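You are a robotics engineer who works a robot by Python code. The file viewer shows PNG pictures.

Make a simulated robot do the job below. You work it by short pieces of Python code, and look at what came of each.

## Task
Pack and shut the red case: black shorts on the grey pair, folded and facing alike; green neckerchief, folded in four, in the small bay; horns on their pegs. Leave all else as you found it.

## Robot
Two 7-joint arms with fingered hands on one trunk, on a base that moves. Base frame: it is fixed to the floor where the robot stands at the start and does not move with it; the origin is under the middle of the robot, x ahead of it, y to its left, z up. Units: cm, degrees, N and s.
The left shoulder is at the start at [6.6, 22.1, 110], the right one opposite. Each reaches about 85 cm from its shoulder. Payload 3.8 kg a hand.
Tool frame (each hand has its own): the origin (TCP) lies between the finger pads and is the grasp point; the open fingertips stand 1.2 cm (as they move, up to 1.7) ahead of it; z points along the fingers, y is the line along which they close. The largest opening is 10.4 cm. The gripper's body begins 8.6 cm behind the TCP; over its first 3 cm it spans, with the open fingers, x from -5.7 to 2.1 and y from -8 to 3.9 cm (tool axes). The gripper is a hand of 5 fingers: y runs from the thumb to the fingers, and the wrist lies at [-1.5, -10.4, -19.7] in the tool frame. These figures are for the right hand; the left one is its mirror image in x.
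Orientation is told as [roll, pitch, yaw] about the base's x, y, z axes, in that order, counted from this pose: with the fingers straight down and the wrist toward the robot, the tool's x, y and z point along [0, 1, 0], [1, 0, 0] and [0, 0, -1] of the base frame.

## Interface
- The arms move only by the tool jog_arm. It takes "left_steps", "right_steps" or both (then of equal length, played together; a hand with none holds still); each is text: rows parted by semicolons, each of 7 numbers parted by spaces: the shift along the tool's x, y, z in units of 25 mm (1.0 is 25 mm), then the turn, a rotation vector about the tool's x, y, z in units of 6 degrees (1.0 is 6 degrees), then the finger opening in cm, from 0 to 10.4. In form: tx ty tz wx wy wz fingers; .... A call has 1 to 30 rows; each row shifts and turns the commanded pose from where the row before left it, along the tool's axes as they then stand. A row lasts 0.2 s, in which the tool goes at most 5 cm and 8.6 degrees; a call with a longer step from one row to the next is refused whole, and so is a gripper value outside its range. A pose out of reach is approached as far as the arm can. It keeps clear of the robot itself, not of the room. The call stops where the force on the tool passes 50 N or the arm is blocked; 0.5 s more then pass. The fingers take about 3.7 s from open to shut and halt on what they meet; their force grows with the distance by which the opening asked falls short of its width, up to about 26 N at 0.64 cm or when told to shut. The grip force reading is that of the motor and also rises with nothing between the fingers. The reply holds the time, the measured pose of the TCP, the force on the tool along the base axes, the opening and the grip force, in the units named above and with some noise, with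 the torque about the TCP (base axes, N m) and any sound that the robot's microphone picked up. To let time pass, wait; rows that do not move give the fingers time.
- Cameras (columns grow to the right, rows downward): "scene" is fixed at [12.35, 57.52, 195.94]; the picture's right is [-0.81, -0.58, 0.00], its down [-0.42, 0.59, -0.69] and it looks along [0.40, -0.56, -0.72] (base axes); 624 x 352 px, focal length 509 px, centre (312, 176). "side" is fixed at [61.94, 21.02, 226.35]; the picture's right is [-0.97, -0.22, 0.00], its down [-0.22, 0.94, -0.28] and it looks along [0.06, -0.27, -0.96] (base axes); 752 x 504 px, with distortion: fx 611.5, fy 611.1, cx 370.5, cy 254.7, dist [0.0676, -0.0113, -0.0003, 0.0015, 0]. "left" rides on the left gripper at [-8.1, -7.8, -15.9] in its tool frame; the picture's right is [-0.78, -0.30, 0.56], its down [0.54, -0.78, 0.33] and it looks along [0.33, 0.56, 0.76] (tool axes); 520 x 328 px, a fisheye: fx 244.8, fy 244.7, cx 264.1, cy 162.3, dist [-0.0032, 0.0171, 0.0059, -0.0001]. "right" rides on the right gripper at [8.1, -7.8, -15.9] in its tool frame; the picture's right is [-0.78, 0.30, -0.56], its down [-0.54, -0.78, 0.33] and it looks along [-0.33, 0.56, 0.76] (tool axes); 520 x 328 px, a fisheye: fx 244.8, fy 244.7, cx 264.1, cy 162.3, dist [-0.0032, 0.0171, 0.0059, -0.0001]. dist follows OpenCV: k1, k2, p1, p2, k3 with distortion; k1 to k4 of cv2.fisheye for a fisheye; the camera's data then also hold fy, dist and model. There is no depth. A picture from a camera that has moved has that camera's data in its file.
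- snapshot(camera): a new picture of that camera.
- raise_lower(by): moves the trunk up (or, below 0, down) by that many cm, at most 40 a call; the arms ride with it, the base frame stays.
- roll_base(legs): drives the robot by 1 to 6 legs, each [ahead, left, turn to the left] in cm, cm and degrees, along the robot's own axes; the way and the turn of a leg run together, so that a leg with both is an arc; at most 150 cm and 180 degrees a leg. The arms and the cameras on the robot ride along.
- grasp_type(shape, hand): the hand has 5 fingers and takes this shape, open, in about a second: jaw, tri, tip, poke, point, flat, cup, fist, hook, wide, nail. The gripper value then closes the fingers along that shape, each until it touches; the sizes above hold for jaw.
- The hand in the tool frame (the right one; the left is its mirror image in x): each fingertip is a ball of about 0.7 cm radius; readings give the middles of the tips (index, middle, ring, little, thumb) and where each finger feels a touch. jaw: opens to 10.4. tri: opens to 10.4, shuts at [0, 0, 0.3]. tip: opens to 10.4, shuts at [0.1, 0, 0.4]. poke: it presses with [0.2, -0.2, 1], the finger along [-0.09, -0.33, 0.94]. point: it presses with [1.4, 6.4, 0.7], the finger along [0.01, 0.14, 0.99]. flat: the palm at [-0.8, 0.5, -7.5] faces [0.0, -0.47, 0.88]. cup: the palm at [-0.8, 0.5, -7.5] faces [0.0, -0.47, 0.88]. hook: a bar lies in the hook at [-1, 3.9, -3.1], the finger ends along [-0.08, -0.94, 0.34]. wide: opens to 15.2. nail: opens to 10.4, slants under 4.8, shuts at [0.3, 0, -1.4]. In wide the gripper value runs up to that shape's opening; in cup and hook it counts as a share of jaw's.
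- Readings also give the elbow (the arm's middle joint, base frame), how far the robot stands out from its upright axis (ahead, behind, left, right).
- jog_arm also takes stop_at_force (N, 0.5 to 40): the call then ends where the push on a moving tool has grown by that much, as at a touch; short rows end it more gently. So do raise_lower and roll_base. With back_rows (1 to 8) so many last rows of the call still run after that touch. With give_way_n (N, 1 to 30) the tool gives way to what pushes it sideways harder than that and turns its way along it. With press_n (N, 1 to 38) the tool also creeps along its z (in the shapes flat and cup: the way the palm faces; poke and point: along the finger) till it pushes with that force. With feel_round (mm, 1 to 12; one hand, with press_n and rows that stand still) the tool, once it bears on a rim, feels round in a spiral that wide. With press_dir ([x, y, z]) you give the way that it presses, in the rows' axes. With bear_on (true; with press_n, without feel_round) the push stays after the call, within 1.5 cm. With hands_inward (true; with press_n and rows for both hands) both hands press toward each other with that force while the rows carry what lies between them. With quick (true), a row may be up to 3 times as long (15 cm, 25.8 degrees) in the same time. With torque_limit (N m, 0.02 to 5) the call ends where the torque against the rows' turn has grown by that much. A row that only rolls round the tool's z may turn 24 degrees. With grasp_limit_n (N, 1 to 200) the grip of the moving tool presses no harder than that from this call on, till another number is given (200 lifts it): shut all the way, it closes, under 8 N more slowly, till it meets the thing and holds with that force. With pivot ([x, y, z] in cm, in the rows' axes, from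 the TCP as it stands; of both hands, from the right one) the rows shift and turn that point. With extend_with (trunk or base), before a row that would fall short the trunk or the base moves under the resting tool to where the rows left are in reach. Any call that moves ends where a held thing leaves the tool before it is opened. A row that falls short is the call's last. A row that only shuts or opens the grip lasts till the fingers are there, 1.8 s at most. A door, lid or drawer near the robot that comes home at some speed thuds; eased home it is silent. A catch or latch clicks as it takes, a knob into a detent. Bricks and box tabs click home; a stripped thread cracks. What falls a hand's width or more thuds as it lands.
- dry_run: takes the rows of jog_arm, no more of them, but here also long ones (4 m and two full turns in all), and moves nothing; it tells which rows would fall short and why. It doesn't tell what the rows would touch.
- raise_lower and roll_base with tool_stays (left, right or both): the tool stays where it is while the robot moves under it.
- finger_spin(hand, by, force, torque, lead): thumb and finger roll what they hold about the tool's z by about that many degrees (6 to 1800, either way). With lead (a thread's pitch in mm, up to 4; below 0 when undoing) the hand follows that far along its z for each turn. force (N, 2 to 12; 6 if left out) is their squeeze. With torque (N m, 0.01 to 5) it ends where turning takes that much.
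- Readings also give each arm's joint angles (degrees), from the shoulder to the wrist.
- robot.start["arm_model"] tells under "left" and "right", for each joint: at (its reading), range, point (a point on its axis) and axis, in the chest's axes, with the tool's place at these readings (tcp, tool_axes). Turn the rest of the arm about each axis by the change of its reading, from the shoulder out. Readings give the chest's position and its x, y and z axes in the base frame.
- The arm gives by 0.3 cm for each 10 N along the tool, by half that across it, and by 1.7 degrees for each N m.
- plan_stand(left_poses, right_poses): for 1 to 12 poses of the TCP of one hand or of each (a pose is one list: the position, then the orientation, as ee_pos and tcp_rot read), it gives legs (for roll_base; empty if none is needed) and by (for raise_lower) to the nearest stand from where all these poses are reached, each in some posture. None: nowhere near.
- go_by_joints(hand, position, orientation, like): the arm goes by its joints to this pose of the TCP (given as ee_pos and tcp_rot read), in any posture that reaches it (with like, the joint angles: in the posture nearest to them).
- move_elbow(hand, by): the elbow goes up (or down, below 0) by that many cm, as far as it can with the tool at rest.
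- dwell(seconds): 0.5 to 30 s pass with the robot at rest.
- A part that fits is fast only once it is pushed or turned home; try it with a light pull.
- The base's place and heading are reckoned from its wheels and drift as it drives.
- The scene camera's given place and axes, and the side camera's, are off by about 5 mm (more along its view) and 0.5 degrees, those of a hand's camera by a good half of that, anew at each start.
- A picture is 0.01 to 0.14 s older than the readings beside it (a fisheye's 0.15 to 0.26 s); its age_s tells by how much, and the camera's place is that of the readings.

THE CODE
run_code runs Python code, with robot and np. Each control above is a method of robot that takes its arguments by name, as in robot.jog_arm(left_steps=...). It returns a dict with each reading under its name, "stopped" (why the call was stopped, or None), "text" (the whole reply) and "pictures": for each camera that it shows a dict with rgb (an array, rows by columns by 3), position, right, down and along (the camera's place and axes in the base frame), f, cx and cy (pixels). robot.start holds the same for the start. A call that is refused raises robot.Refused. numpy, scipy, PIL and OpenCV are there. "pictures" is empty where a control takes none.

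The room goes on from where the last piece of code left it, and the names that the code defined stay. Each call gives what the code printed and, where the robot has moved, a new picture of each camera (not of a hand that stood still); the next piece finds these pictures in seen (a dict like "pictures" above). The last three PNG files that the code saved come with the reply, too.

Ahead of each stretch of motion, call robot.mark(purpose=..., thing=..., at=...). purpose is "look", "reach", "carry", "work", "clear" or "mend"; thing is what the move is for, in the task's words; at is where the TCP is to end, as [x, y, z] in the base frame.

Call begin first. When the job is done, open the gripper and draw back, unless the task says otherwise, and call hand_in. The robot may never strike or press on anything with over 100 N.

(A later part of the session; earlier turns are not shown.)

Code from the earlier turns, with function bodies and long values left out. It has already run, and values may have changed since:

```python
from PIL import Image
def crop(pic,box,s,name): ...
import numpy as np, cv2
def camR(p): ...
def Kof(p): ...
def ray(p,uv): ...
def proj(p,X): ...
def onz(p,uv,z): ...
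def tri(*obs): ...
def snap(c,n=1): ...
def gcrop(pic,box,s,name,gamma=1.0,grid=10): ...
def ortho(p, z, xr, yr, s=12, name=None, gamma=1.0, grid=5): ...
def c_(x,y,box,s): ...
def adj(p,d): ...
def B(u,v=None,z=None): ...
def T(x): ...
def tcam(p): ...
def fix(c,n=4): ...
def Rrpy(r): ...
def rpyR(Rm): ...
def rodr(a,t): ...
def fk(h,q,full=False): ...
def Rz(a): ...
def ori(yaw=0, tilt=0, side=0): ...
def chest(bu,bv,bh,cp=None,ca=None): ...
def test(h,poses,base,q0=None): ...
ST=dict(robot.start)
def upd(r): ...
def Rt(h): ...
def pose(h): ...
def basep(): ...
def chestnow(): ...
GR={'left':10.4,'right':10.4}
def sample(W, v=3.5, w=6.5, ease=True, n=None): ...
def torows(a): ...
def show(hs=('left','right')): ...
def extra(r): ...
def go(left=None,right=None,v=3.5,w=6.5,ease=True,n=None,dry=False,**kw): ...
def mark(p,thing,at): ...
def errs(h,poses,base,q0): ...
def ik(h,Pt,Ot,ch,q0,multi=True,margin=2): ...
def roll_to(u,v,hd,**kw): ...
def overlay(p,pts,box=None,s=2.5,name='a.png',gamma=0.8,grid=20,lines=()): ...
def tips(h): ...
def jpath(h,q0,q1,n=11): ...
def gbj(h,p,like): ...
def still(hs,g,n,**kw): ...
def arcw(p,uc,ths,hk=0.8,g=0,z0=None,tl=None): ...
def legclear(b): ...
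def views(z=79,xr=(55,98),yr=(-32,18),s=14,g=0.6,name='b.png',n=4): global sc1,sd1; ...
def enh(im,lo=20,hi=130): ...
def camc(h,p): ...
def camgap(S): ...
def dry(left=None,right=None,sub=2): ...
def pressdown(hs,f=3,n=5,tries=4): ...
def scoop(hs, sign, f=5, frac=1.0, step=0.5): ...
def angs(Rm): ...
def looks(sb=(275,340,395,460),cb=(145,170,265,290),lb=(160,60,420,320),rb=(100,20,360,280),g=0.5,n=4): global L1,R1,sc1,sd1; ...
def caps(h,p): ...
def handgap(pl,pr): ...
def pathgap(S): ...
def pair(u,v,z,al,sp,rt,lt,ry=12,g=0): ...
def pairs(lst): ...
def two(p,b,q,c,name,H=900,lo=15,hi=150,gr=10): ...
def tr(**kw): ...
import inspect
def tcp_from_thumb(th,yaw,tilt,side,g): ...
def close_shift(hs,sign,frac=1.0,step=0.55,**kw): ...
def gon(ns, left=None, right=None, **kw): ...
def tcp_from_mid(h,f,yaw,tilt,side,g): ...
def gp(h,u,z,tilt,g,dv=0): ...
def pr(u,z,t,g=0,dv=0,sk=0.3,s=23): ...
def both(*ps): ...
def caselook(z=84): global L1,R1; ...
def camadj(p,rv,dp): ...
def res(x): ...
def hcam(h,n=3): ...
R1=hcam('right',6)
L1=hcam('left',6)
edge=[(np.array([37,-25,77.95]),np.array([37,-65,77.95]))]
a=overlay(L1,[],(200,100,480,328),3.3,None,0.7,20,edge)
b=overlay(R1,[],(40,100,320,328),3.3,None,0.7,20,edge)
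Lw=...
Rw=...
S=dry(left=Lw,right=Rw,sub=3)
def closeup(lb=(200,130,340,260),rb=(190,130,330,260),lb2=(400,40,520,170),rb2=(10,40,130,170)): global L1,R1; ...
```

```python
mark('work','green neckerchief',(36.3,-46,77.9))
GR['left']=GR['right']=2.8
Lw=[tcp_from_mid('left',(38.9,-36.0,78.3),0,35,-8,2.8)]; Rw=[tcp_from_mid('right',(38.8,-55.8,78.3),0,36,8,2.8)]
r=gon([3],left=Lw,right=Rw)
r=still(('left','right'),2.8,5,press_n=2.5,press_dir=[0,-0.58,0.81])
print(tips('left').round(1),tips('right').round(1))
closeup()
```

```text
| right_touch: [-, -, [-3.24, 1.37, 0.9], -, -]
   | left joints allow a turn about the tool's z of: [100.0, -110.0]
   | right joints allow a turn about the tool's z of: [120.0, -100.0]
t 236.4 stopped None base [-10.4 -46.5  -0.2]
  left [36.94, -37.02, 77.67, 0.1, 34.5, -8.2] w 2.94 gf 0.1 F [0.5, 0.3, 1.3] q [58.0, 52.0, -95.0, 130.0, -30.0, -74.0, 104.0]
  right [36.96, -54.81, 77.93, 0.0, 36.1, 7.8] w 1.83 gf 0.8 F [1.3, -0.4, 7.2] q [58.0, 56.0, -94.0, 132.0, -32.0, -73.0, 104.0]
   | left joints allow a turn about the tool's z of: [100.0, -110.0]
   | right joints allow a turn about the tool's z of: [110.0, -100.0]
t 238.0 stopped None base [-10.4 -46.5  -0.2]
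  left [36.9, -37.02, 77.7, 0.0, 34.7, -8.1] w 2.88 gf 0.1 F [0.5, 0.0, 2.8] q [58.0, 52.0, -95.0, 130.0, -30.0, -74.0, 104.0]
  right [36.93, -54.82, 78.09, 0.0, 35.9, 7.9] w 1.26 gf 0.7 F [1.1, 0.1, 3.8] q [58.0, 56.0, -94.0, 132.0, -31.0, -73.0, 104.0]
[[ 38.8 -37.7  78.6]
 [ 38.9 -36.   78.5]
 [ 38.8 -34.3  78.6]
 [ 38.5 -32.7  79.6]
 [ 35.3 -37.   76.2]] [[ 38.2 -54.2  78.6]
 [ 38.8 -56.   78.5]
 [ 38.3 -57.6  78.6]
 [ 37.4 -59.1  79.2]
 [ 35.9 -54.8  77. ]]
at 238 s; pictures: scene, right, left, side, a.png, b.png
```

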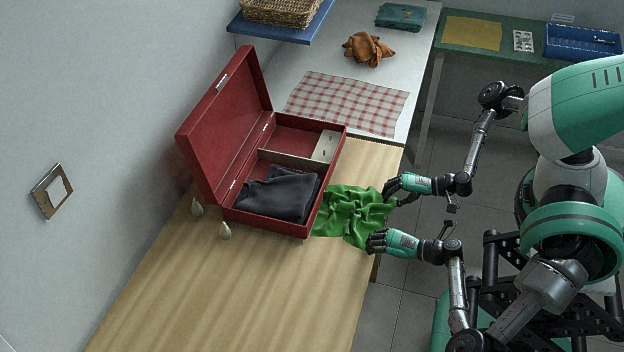

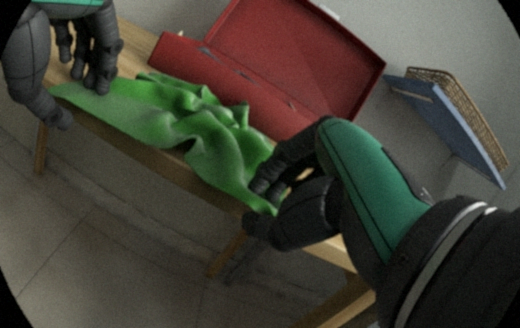

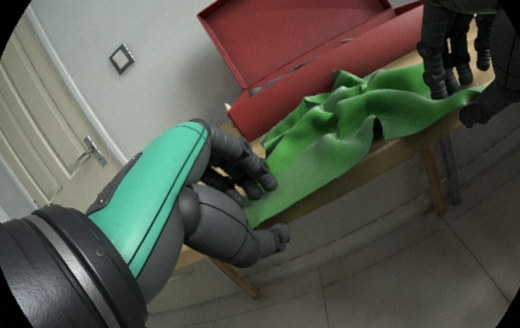

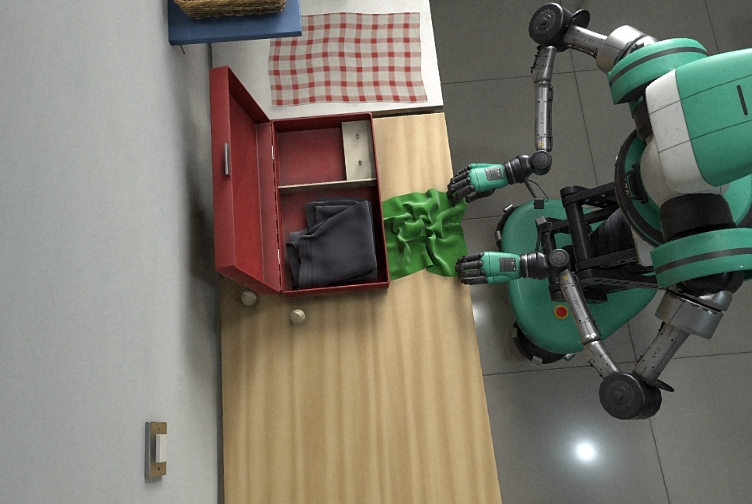

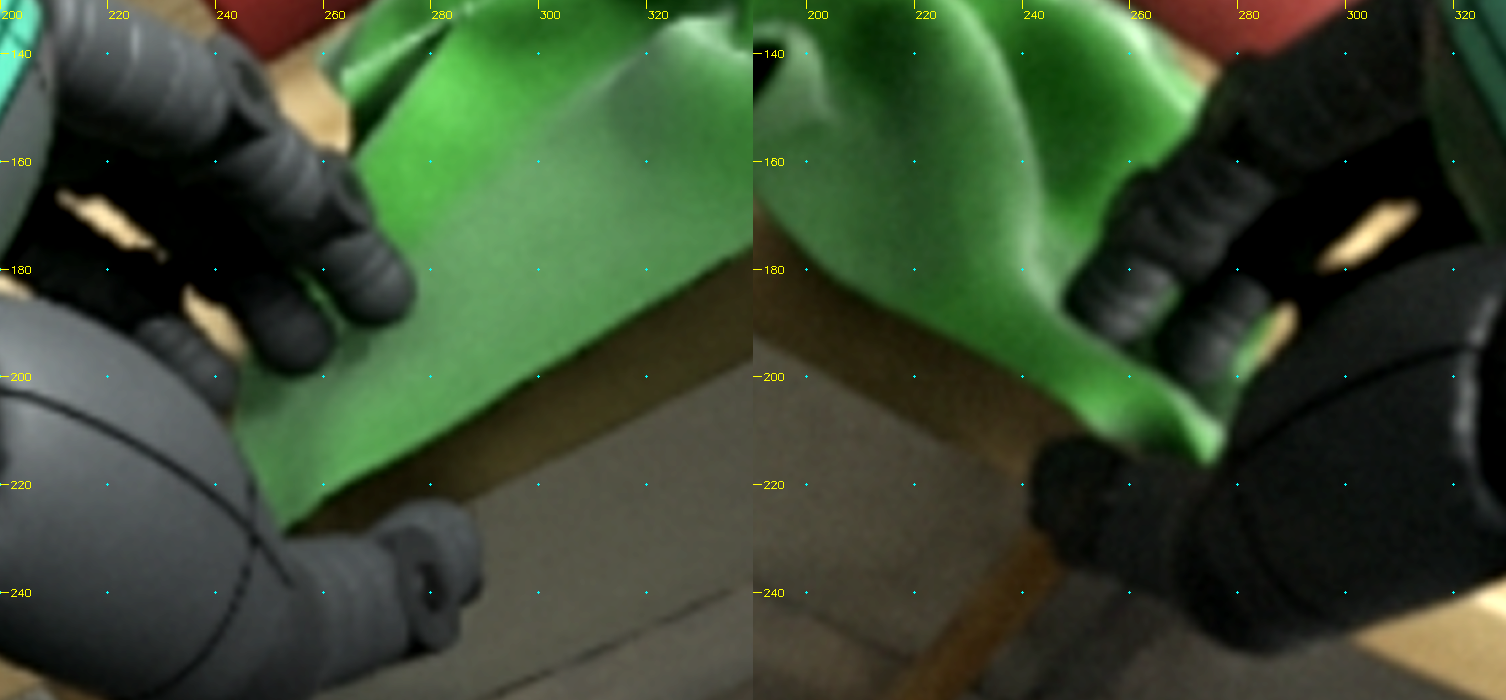

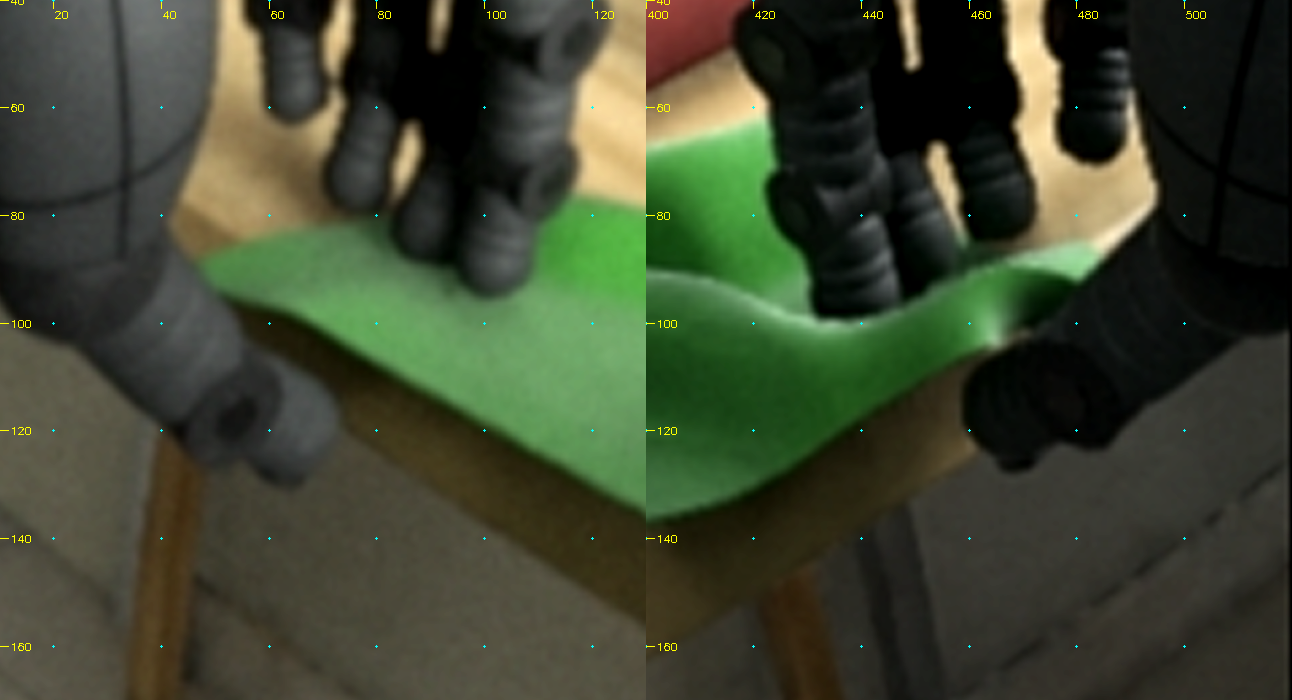

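```python
GR['right']=1.4
Lw=[tcp_from_mid('left',(37.9,-36.0,78.48),0,35,-8,2.2),tcp_from_mid('left',(37.1,-36.0,78.48),0,35,-8,0.9),tcp_from_mid('left',(36.9,-36.0,78.5),0,33,-8,0)]
Rw=[tcp_from_mid('right',(37.8,-55.9,78.5),0,36,8,1.4),tcp_from_mid('right',(37.2,-55.9,78.5),0,35,8,0.9),tcp_from_mid('right',(36.9,-55.9,78.5),0,33,8,0)]
r=gon([3,4,3],left=Lw,right=Rw)
still(('left','right'),0,2)
print(tips('left').round(1),tips('right').round(1))
closeup()
```

```text
| right_touch: [-, -, [-3.12, 0.77, 0.85], -, -]
   | left joints allow a turn about the tool's z of: [100.0, -110.0]
   | right joints allow a turn about the tool's z of: [100.0, -90.0]
t 240.5 stopped None base [-10.4 -46.5  -0.2]
  left [36.07, -37.13, 78.43, -0.2, 33.0, -7.7] w 0.96 gf 19.2 F [0.4, 0.2, 0.9] q [58.0, 53.0, -94.0, 132.0, -27.0, -75.0, 102.0]
  right [35.95, -54.87, 78.43, -0.6, 32.7, 8.4] w 0.87 gf 4.5 F [0.4, -0.0, 2.3] q [58.0, 57.0, -93.0, 135.0, -27.0, -74.0, 102.0]
   | right_touch: [-, -, [-3.09, 0.7, 0.72], -, -]
   | left joints allow a turn about the tool's z of: [100.0, -110.0]
   | right joints allow a turn about the tool's z of: [100.0, -90.0]
t 241.7 stopped None base [-10.4 -46.5  -0.2]
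  left [36.07, -37.11, 78.47, -0.2, 33.1, -7.7] w 0.36 gf 24.1 F [0.4, 0.2, 1.6] q [58.0, 53.0, -94.0, 132.0, -27.0, -75.0, 102.0]
  right [35.93, -54.86, 78.43, -0.5, 32.7, 8.3] w 0.87 gf 4.6 F [0.3, 0.1, 3.0] q [58.0, 57.0, -93.0, 135.0, -27.0, -74.0, 102.0]
[[ 37.2 -37.2  78.6]
 [ 36.8 -35.9  78.5]
 [ 36.7 -34.4  78.7]
 [ 36.2 -32.7  79.3]
 [ 36.1 -37.1  78.6]] [[ 36.7 -54.2  78.6]
 [ 37.1 -55.9  78.6]
 [ 36.8 -57.5  78.4]
 [ 36.2 -59.3  79.3]
 [ 35.5 -54.9  78. ]]
at 246 s; pictures: scene, right, left, side, a.png, b.png
```

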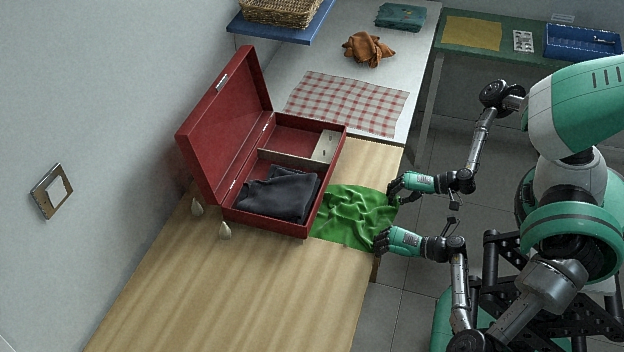

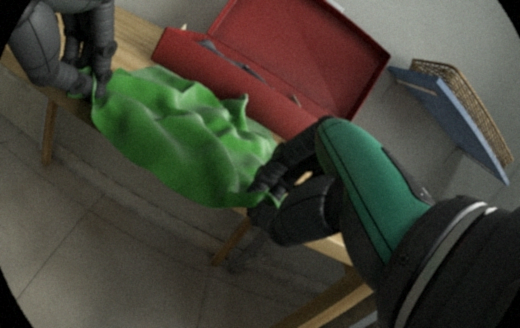

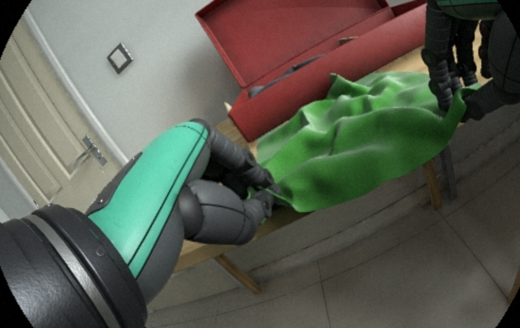

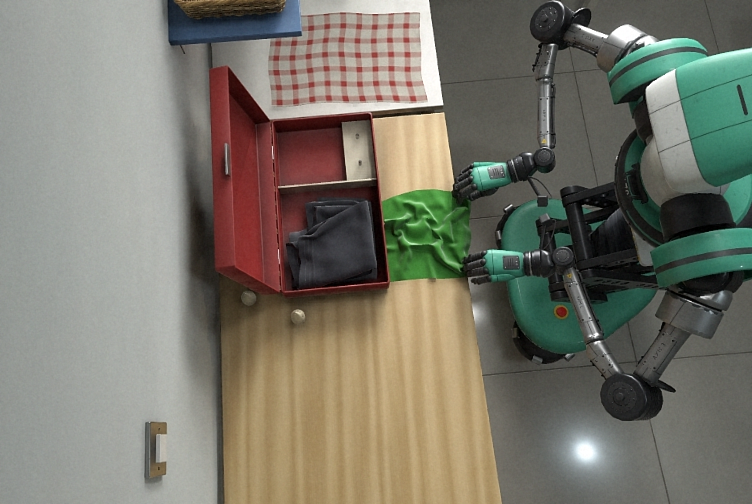

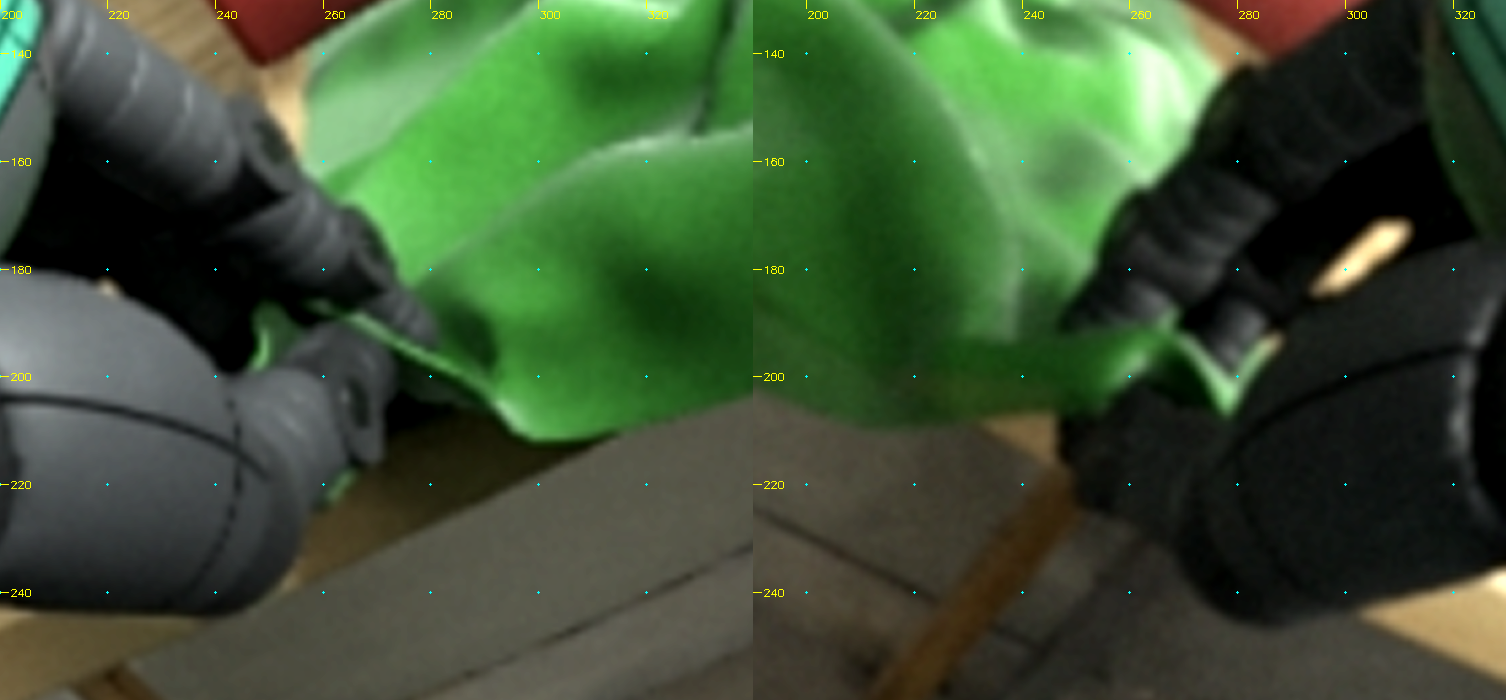

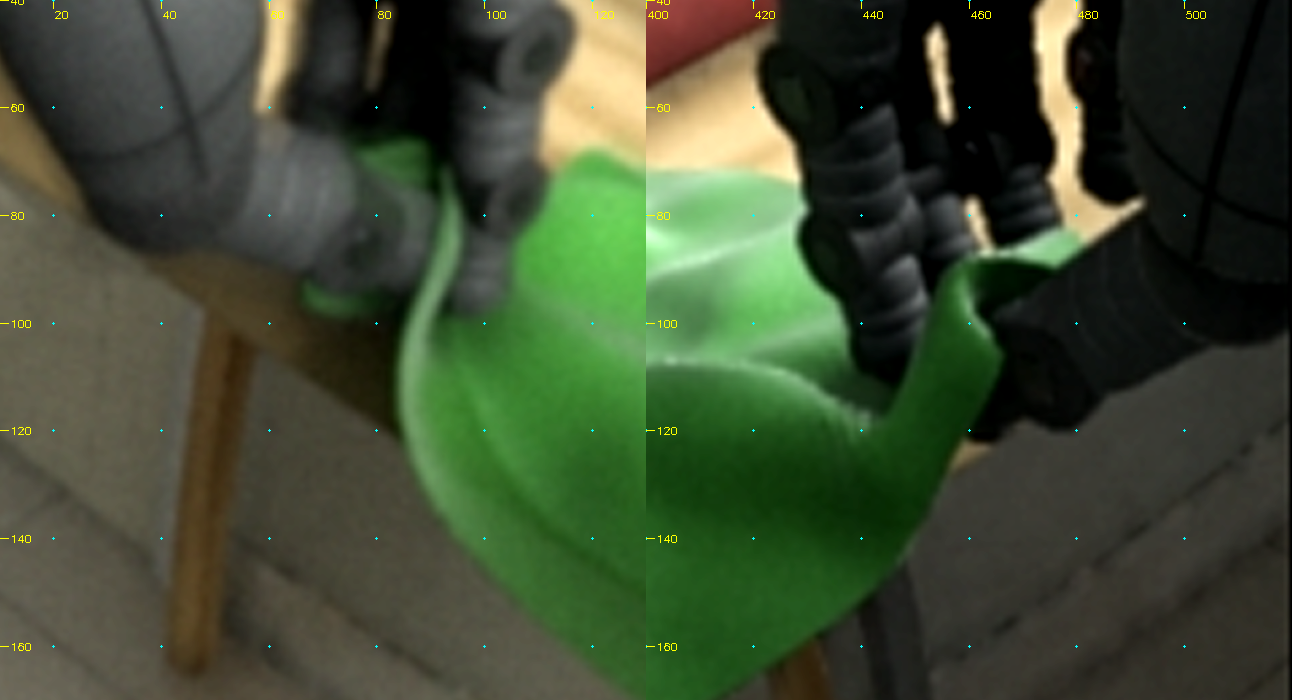

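```python
mark('carry','green neckerchief',(42,-46,112))
r=gon([3,3],left=[[36.2,-37.0,79.3,0,33,-8,0],[36.8,-36.2,82,0,32,-8,0]],right=[[36.1,-54.9,79.3,0,33,8,0],[36.8,-55.7,82,0,32,8,0]])
print(tips('left').round(1),tips('right').round(1))
closeup()
views(z=78.2,xr=(30,62),yr=(-64,-28),s=24,g=0.8,name='d.png',n=4)
```

```text
| left joints allow a turn about the tool's z of: [90.0, -100.0]
   | right joints allow a turn about the tool's z of: [100.0, -80.0]
t 247.3 stopped None base [-10.4 -46.5  -0.2]
  left [36.76, -36.16, 82.01, -0.0, 32.1, -8.1] w 0.0 gf 26.2 F [0.3, 0.1, 0.7] q [61.0, 57.0, -90.0, 137.0, -20.0, -75.0, 98.0]
  right [36.9, -55.76, 81.85, 0.2, 31.9, 8.0] w 0.36 gf 15.1 F [-0.3, -0.3, 0.5] q [61.0, 60.0, -89.0, 139.0, -19.0, -72.0, 98.0]
[[ 38.  -36.8  82.3]
 [ 37.4 -35.1  81.9]
 [ 36.9 -33.6  81.9]
 [ 36.7 -31.7  82.6]
 [ 37.2 -36.2  82.6]] [[ 37.8 -55.   82. ]
 [ 37.7 -56.8  81.8]
 [ 37.5 -58.5  81.8]
 [ 37.2 -60.2  82.7]
 [ 36.7 -55.7  81.6]]
at 248 s; pictures: scene, right, left, side, a.png, b.png, d.png
```

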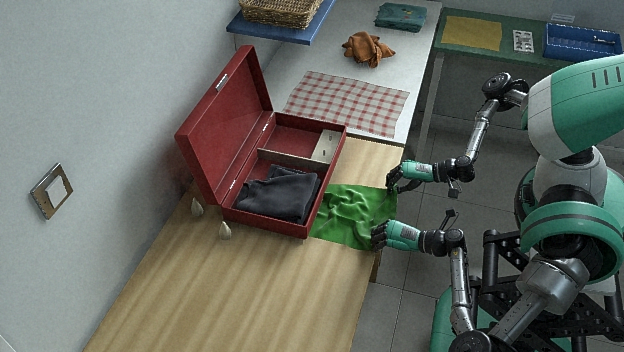

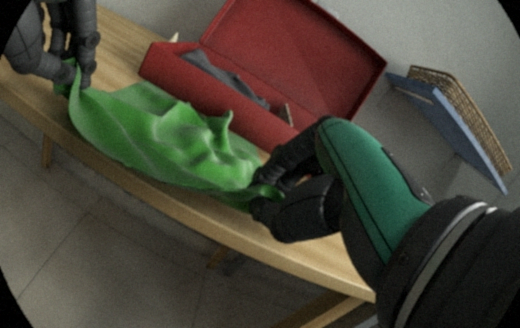

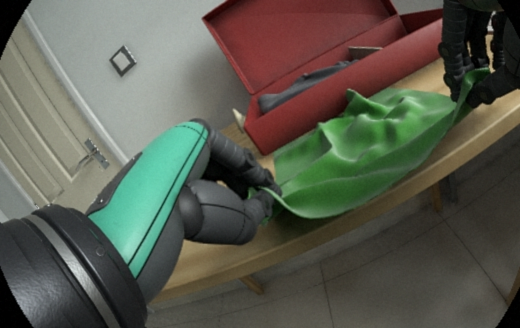

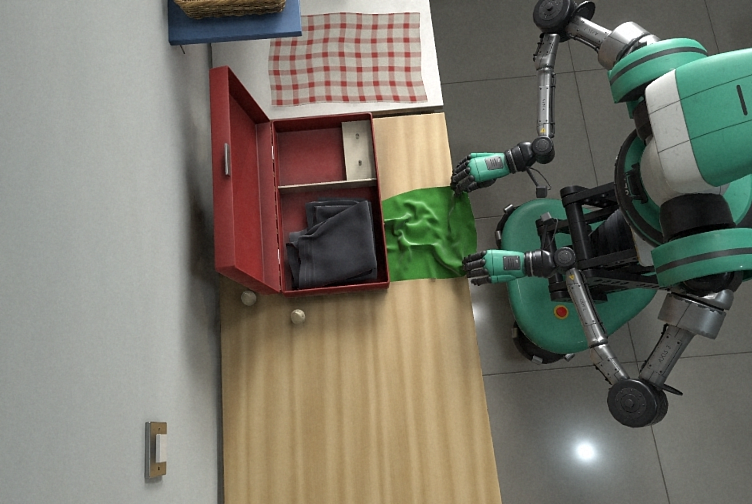

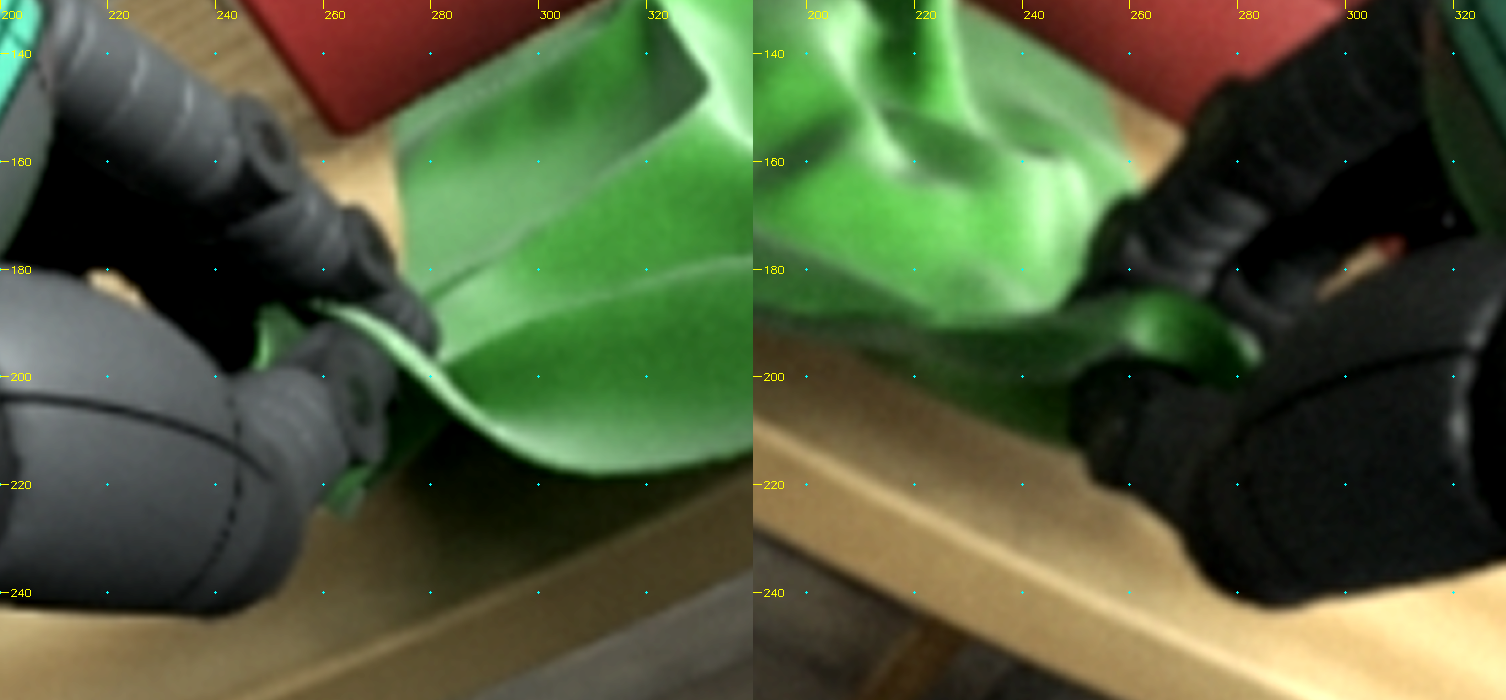

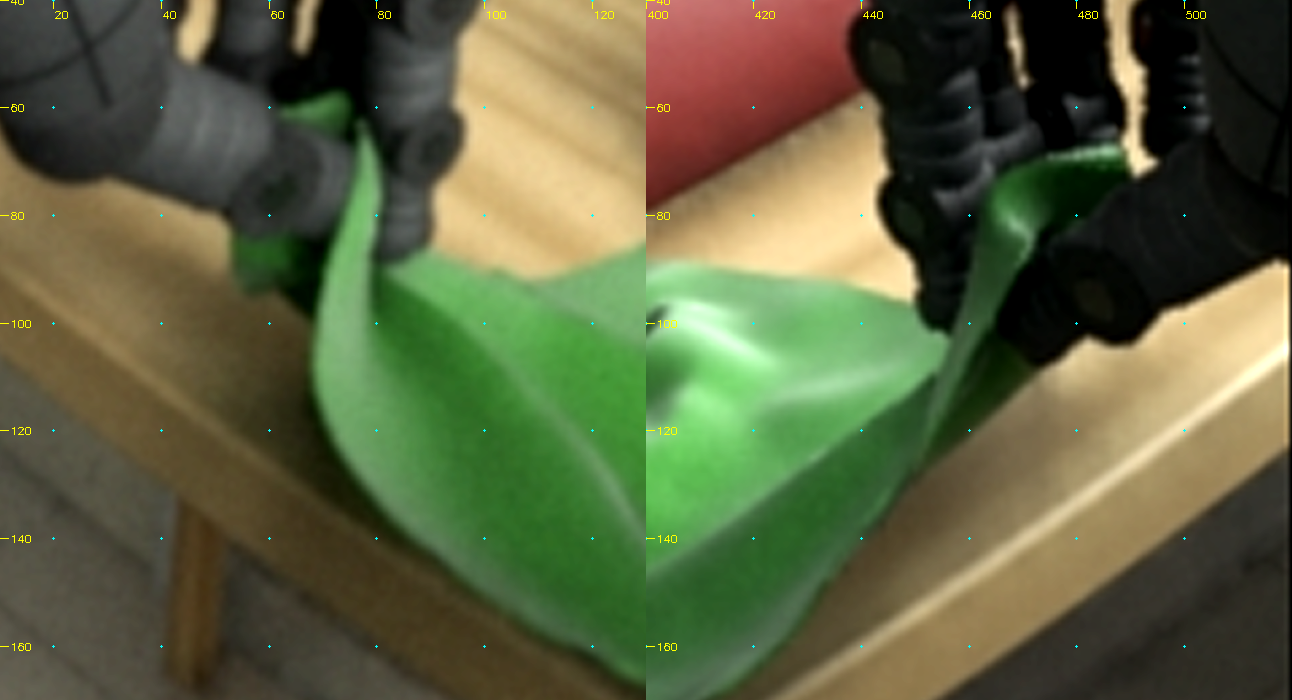

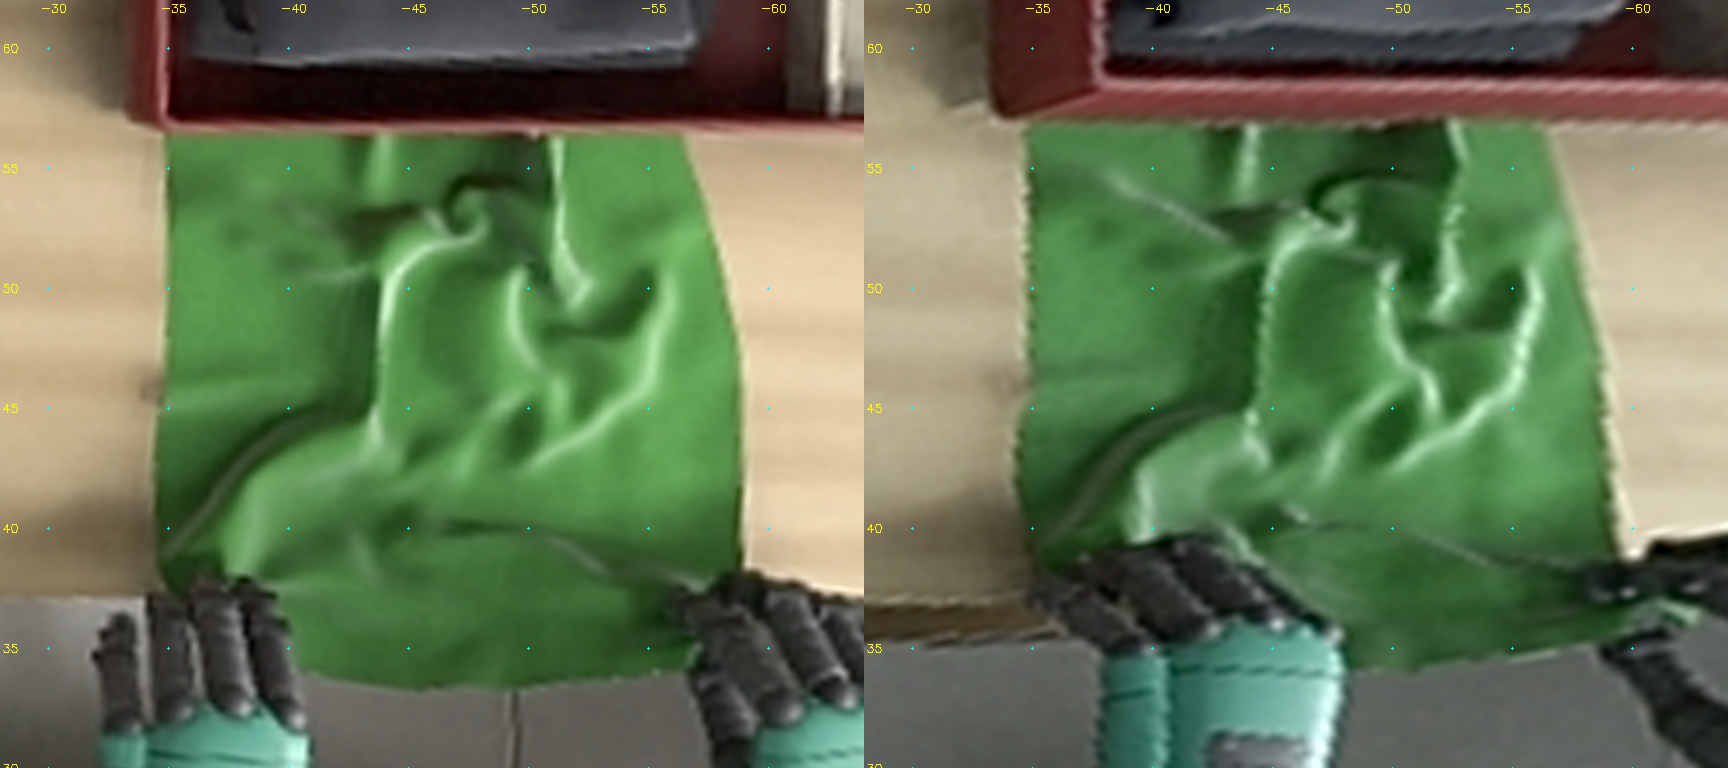

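```python
Lw=[[39.5,-35.7,94,0,22,-8,0],[43,-35.3,106.5,0,10,-8,0]]; Rw=[[39.5,-56.2,94,0,22,8,0],[43,-56.6,106.5,0,10,8,0]]
S=dry(left=Lw,right=Rw,sub=3)
r=go(left=Lw,right=Rw,v=2.6)
R1=hcam('right',5); L1=hcam('left',5); sd1=fix('side',4); sc1=fix('scene',4)
two(L1,(200,40,520,328),R1,(0,40,320,328),'a.png',H=800,lo=10,hi=190,gr=20)
two(sd1,(380,140,500,290),sc1,(300,110,420,260),'b.png',H=800,lo=10,hi=190,gr=10)
```

```text
6 rows: every row is in reach
   | left joints allow a turn about the tool's z of: [210.0, -140.0]
   | right joints allow a turn about the tool's z of: [140.0, -210.0]
t 250.6 stopped None base [-10.4 -46.5  -0.2]
  left [43.18, -35.27, 106.5, 0.1, 9.8, -8.3] w 0.0 gf 25.3 F [0.6, -1.5, 0.2] q [98.0, 47.0, -61.0, 120.0, 60.0, -90.0, 68.0]
  right [42.94, -56.54, 106.58, -0.2, 10.0, 8.0] w 0.06 gf 25.7 F [0.1, 1.5, 0.3] q [99.0, 50.0, -61.0, 121.0, 62.0, -89.0, 67.0]
at 252 s; pictures: scene, right, left, side, a.png, b.png
```

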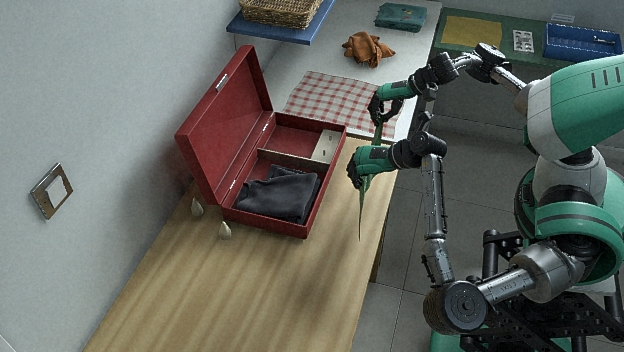

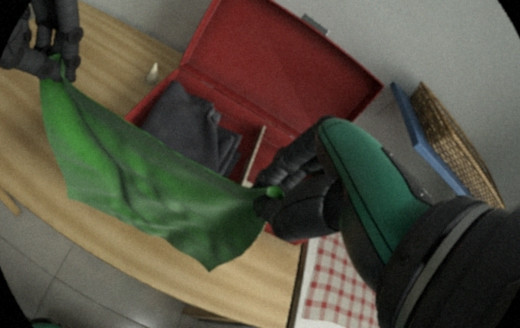

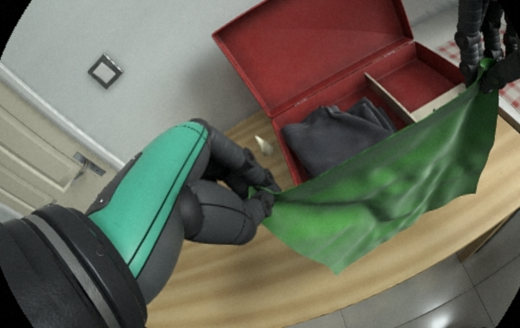

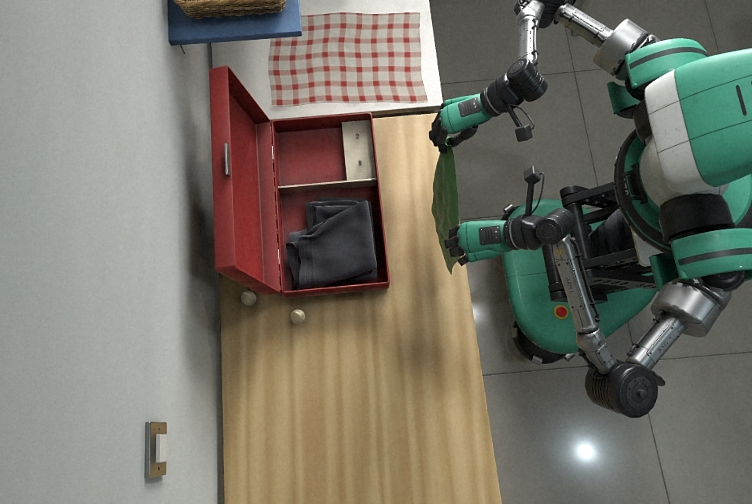

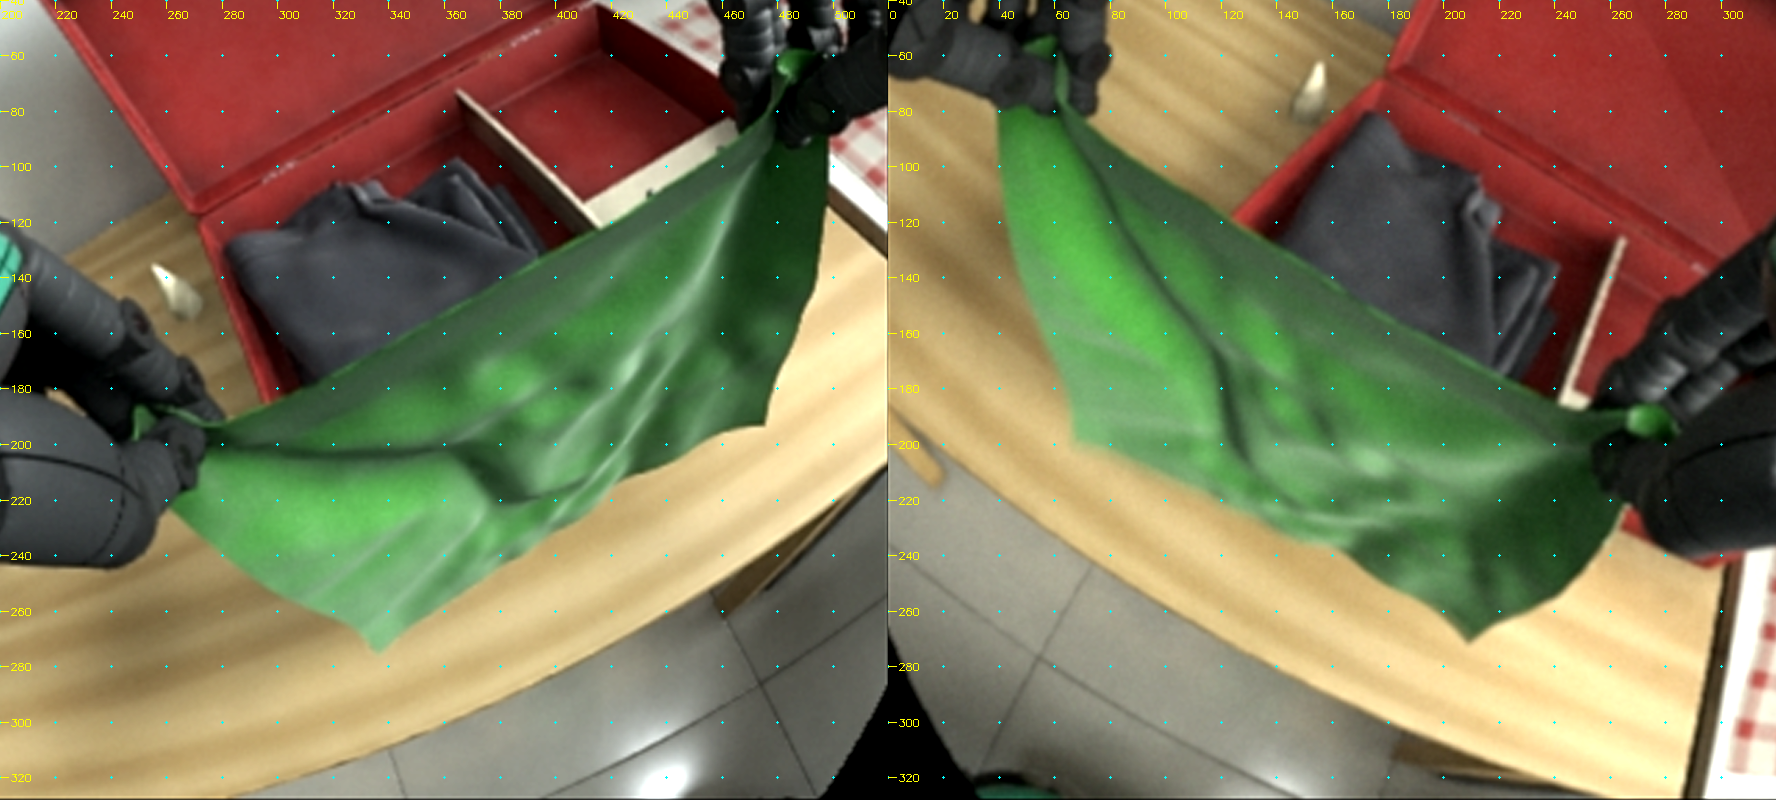

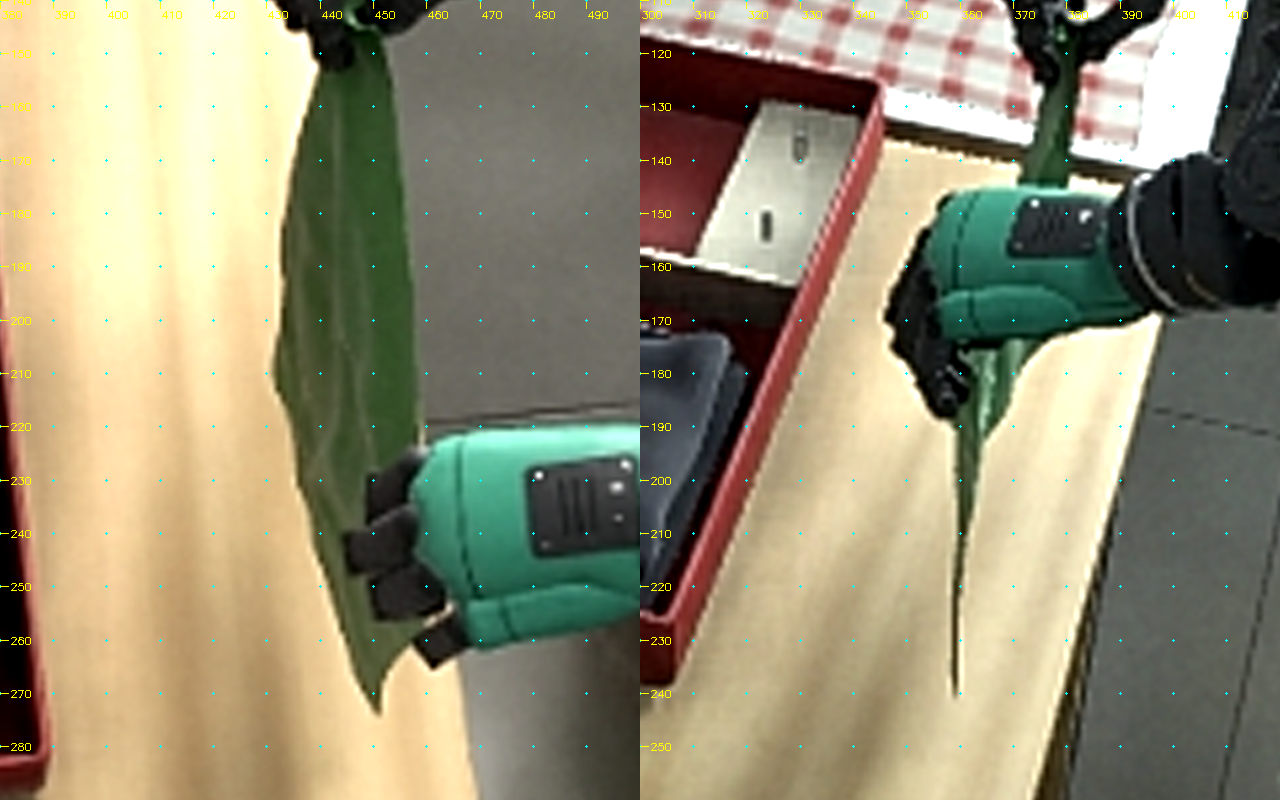

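```python
print('bl',tr(L=(336,275.5),R=(67,199)),tr(sd=(451,274),sc=(359,241)),tr(L=(336,275.5),R=(67,199),sd=(451,274),sc=(359,241)))
print('br',tr(L=(475.5,193.5),R=(209.5,271.5)))
print(pose('left'),pose('right'))
for n,p in (('L',L1),('R',R1)):
    pass
# rectified view in the plane of the cloth
def planeview(p,o,ea,eb,ar,br,s=20,gamma=0.8):
    a=np.arange(ar[0],ar[1],1/s); b=np.arange(br[1],br[0],-1/s); A,Bb=np.meshgrid(a,b)
    X=np.array(o)+A[...,None]*np.array(ea)+Bb[...,None]*np.array(eb); uv=proj(p,X).astype(np.float32)
    im=cv2.remap((255*(p['rgb']/255.)**gamma).astype(np.uint8),uv[...,0],uv[...,1],cv2.INTER_CUBIC)
    for x in range(int(np.ceil(ar[0]/5))*5,int(ar[1])+1,5):
        cv2.putText(im,str(x),(int((x-ar[0])*s),12),0,0.4,(255,255,0),1)
        for y in range(int(np.ceil(br[0]/5))*5,int(br[1])+1,5):
            cv2.circle(im,(int((x-ar[0])*s),int((br[1]-y)*s)),1,(0,255,255),-1); cv2.putText(im,str(y),(2,int((br[1]-y)*s)),0,0.4,(255,255,0),1)
    return im
Image.fromarray(np.hstack([planeview(p,(43.3,0,0),(0,-1,0),(0,0,1),(28,64),(76,112),22) for p in (L1,R1)])).save('a.png')
```

```text
bl (array([ 41.4 , -34.23,  82.18]), [0.12, 0.12]) (array([ 41.76, -34.33,  82.13]), [0.1, 0.1]) (array([ 41.59, -34.27,  82.11]), [0.07, 0.3, 0.15, 0.26])
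br (array([ 41.99, -60.51,  83.  ]), [0.11, 0.11])
[ 4.31770157e+01 -3.52735003e+01  1.06500000e+02  1.00000000e-01
  9.80000000e+00 -8.30000000e+00] [ 42.93737929 -56.54117832 106.58        -0.2         10.
   8.        ]
at 252 s; pictures: a.png
```

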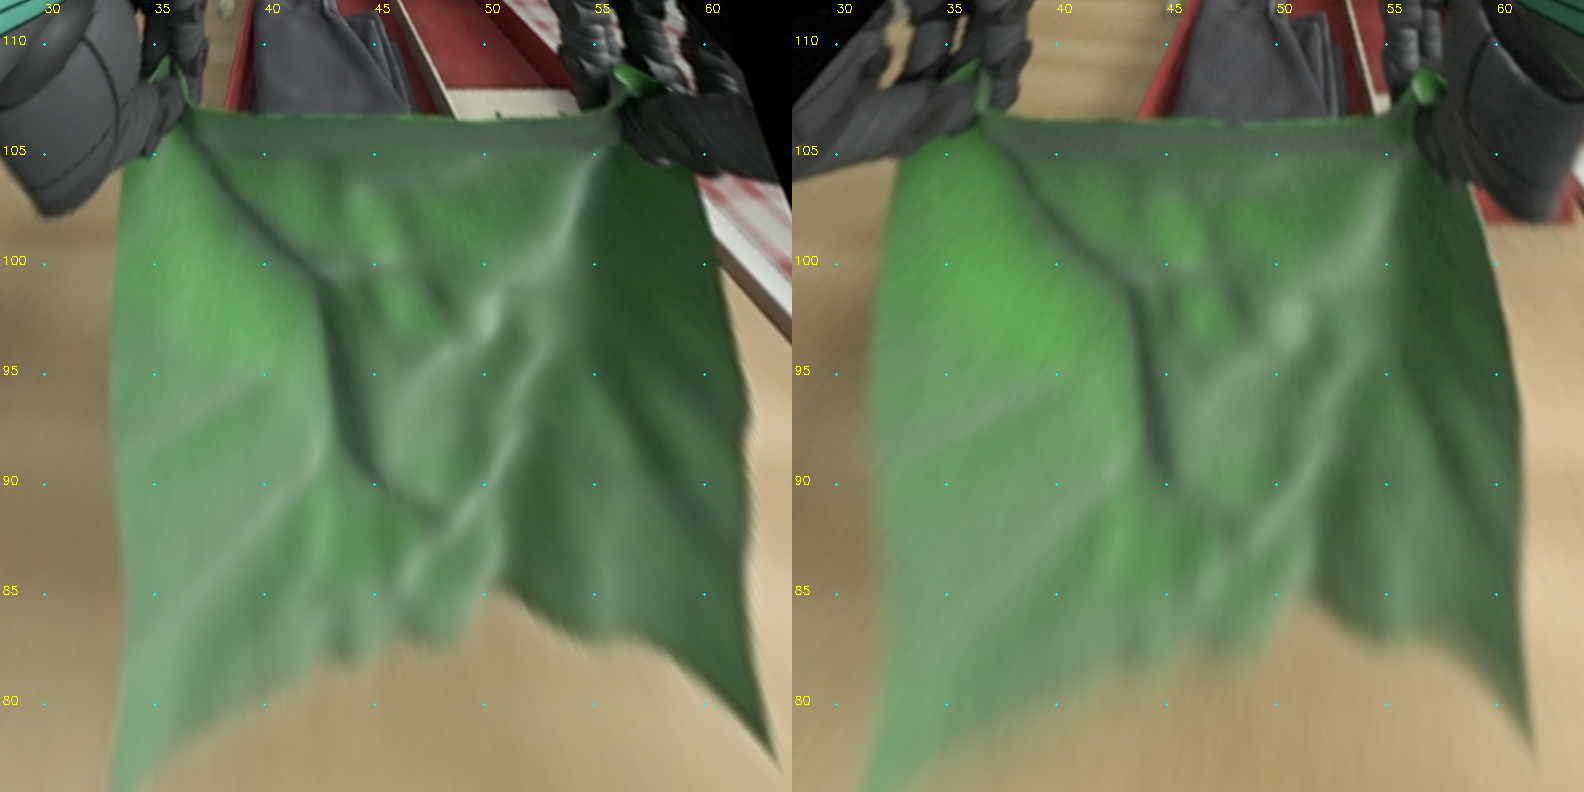

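```python
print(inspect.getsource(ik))
fb=-7
def prof(h,yaw=90):
    u=36.6 if h=='left' else 57.9; s_=-8 if h=='left' else 8
    return [[u,fb-4.5,103.5,yaw,0,s_],[u,fb+9.5,93,yaw,-10,s_],[u,fb+14.5,88.5,yaw,-5,s_],[u,fb+5,84.5,yaw,32,s_],[u,fb+2.3,80,yaw,38,s_],[u,fb-4,86,yaw,35,s_]]
for b in [(12,-42,50),(10,-38,45),(8,-34,45),(10,-40,60),(12,-44,65),(8,-38,70),(10,-30,35)]:
    print(b,round(legclear(b)))
    for h in ('left','right'): print('    ',h,errs(h,prof(h),b,np.array(ST[h+'_joint angles'])))
```

```text
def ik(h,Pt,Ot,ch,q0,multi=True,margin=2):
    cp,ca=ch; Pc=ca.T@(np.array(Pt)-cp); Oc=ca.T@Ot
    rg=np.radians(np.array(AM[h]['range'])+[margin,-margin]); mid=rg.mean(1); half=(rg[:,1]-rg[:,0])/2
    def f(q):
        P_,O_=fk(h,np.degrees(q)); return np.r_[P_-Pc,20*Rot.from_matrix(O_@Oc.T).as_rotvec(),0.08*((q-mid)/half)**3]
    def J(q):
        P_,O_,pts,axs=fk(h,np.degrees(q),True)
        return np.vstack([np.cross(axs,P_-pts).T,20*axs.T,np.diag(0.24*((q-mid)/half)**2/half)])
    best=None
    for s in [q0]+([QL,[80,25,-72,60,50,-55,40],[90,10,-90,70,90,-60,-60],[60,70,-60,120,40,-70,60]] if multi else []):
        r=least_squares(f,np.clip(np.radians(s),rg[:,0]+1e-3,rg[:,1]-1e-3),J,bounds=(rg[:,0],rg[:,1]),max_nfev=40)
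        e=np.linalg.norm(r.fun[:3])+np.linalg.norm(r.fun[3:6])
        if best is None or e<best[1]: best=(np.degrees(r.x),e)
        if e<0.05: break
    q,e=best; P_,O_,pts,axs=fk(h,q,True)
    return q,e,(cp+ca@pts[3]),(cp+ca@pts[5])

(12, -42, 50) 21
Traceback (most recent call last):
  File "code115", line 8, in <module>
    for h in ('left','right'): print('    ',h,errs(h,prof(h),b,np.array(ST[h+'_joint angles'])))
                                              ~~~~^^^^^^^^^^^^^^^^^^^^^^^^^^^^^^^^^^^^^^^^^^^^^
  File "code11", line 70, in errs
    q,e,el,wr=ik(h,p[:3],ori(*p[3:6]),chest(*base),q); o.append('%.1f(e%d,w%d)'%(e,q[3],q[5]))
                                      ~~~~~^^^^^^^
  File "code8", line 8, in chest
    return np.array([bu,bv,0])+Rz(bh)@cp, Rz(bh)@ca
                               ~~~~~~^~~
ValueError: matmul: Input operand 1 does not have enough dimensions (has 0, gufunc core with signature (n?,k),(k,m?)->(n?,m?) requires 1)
at 252 s; pictures: none, as the robot has not moved
```

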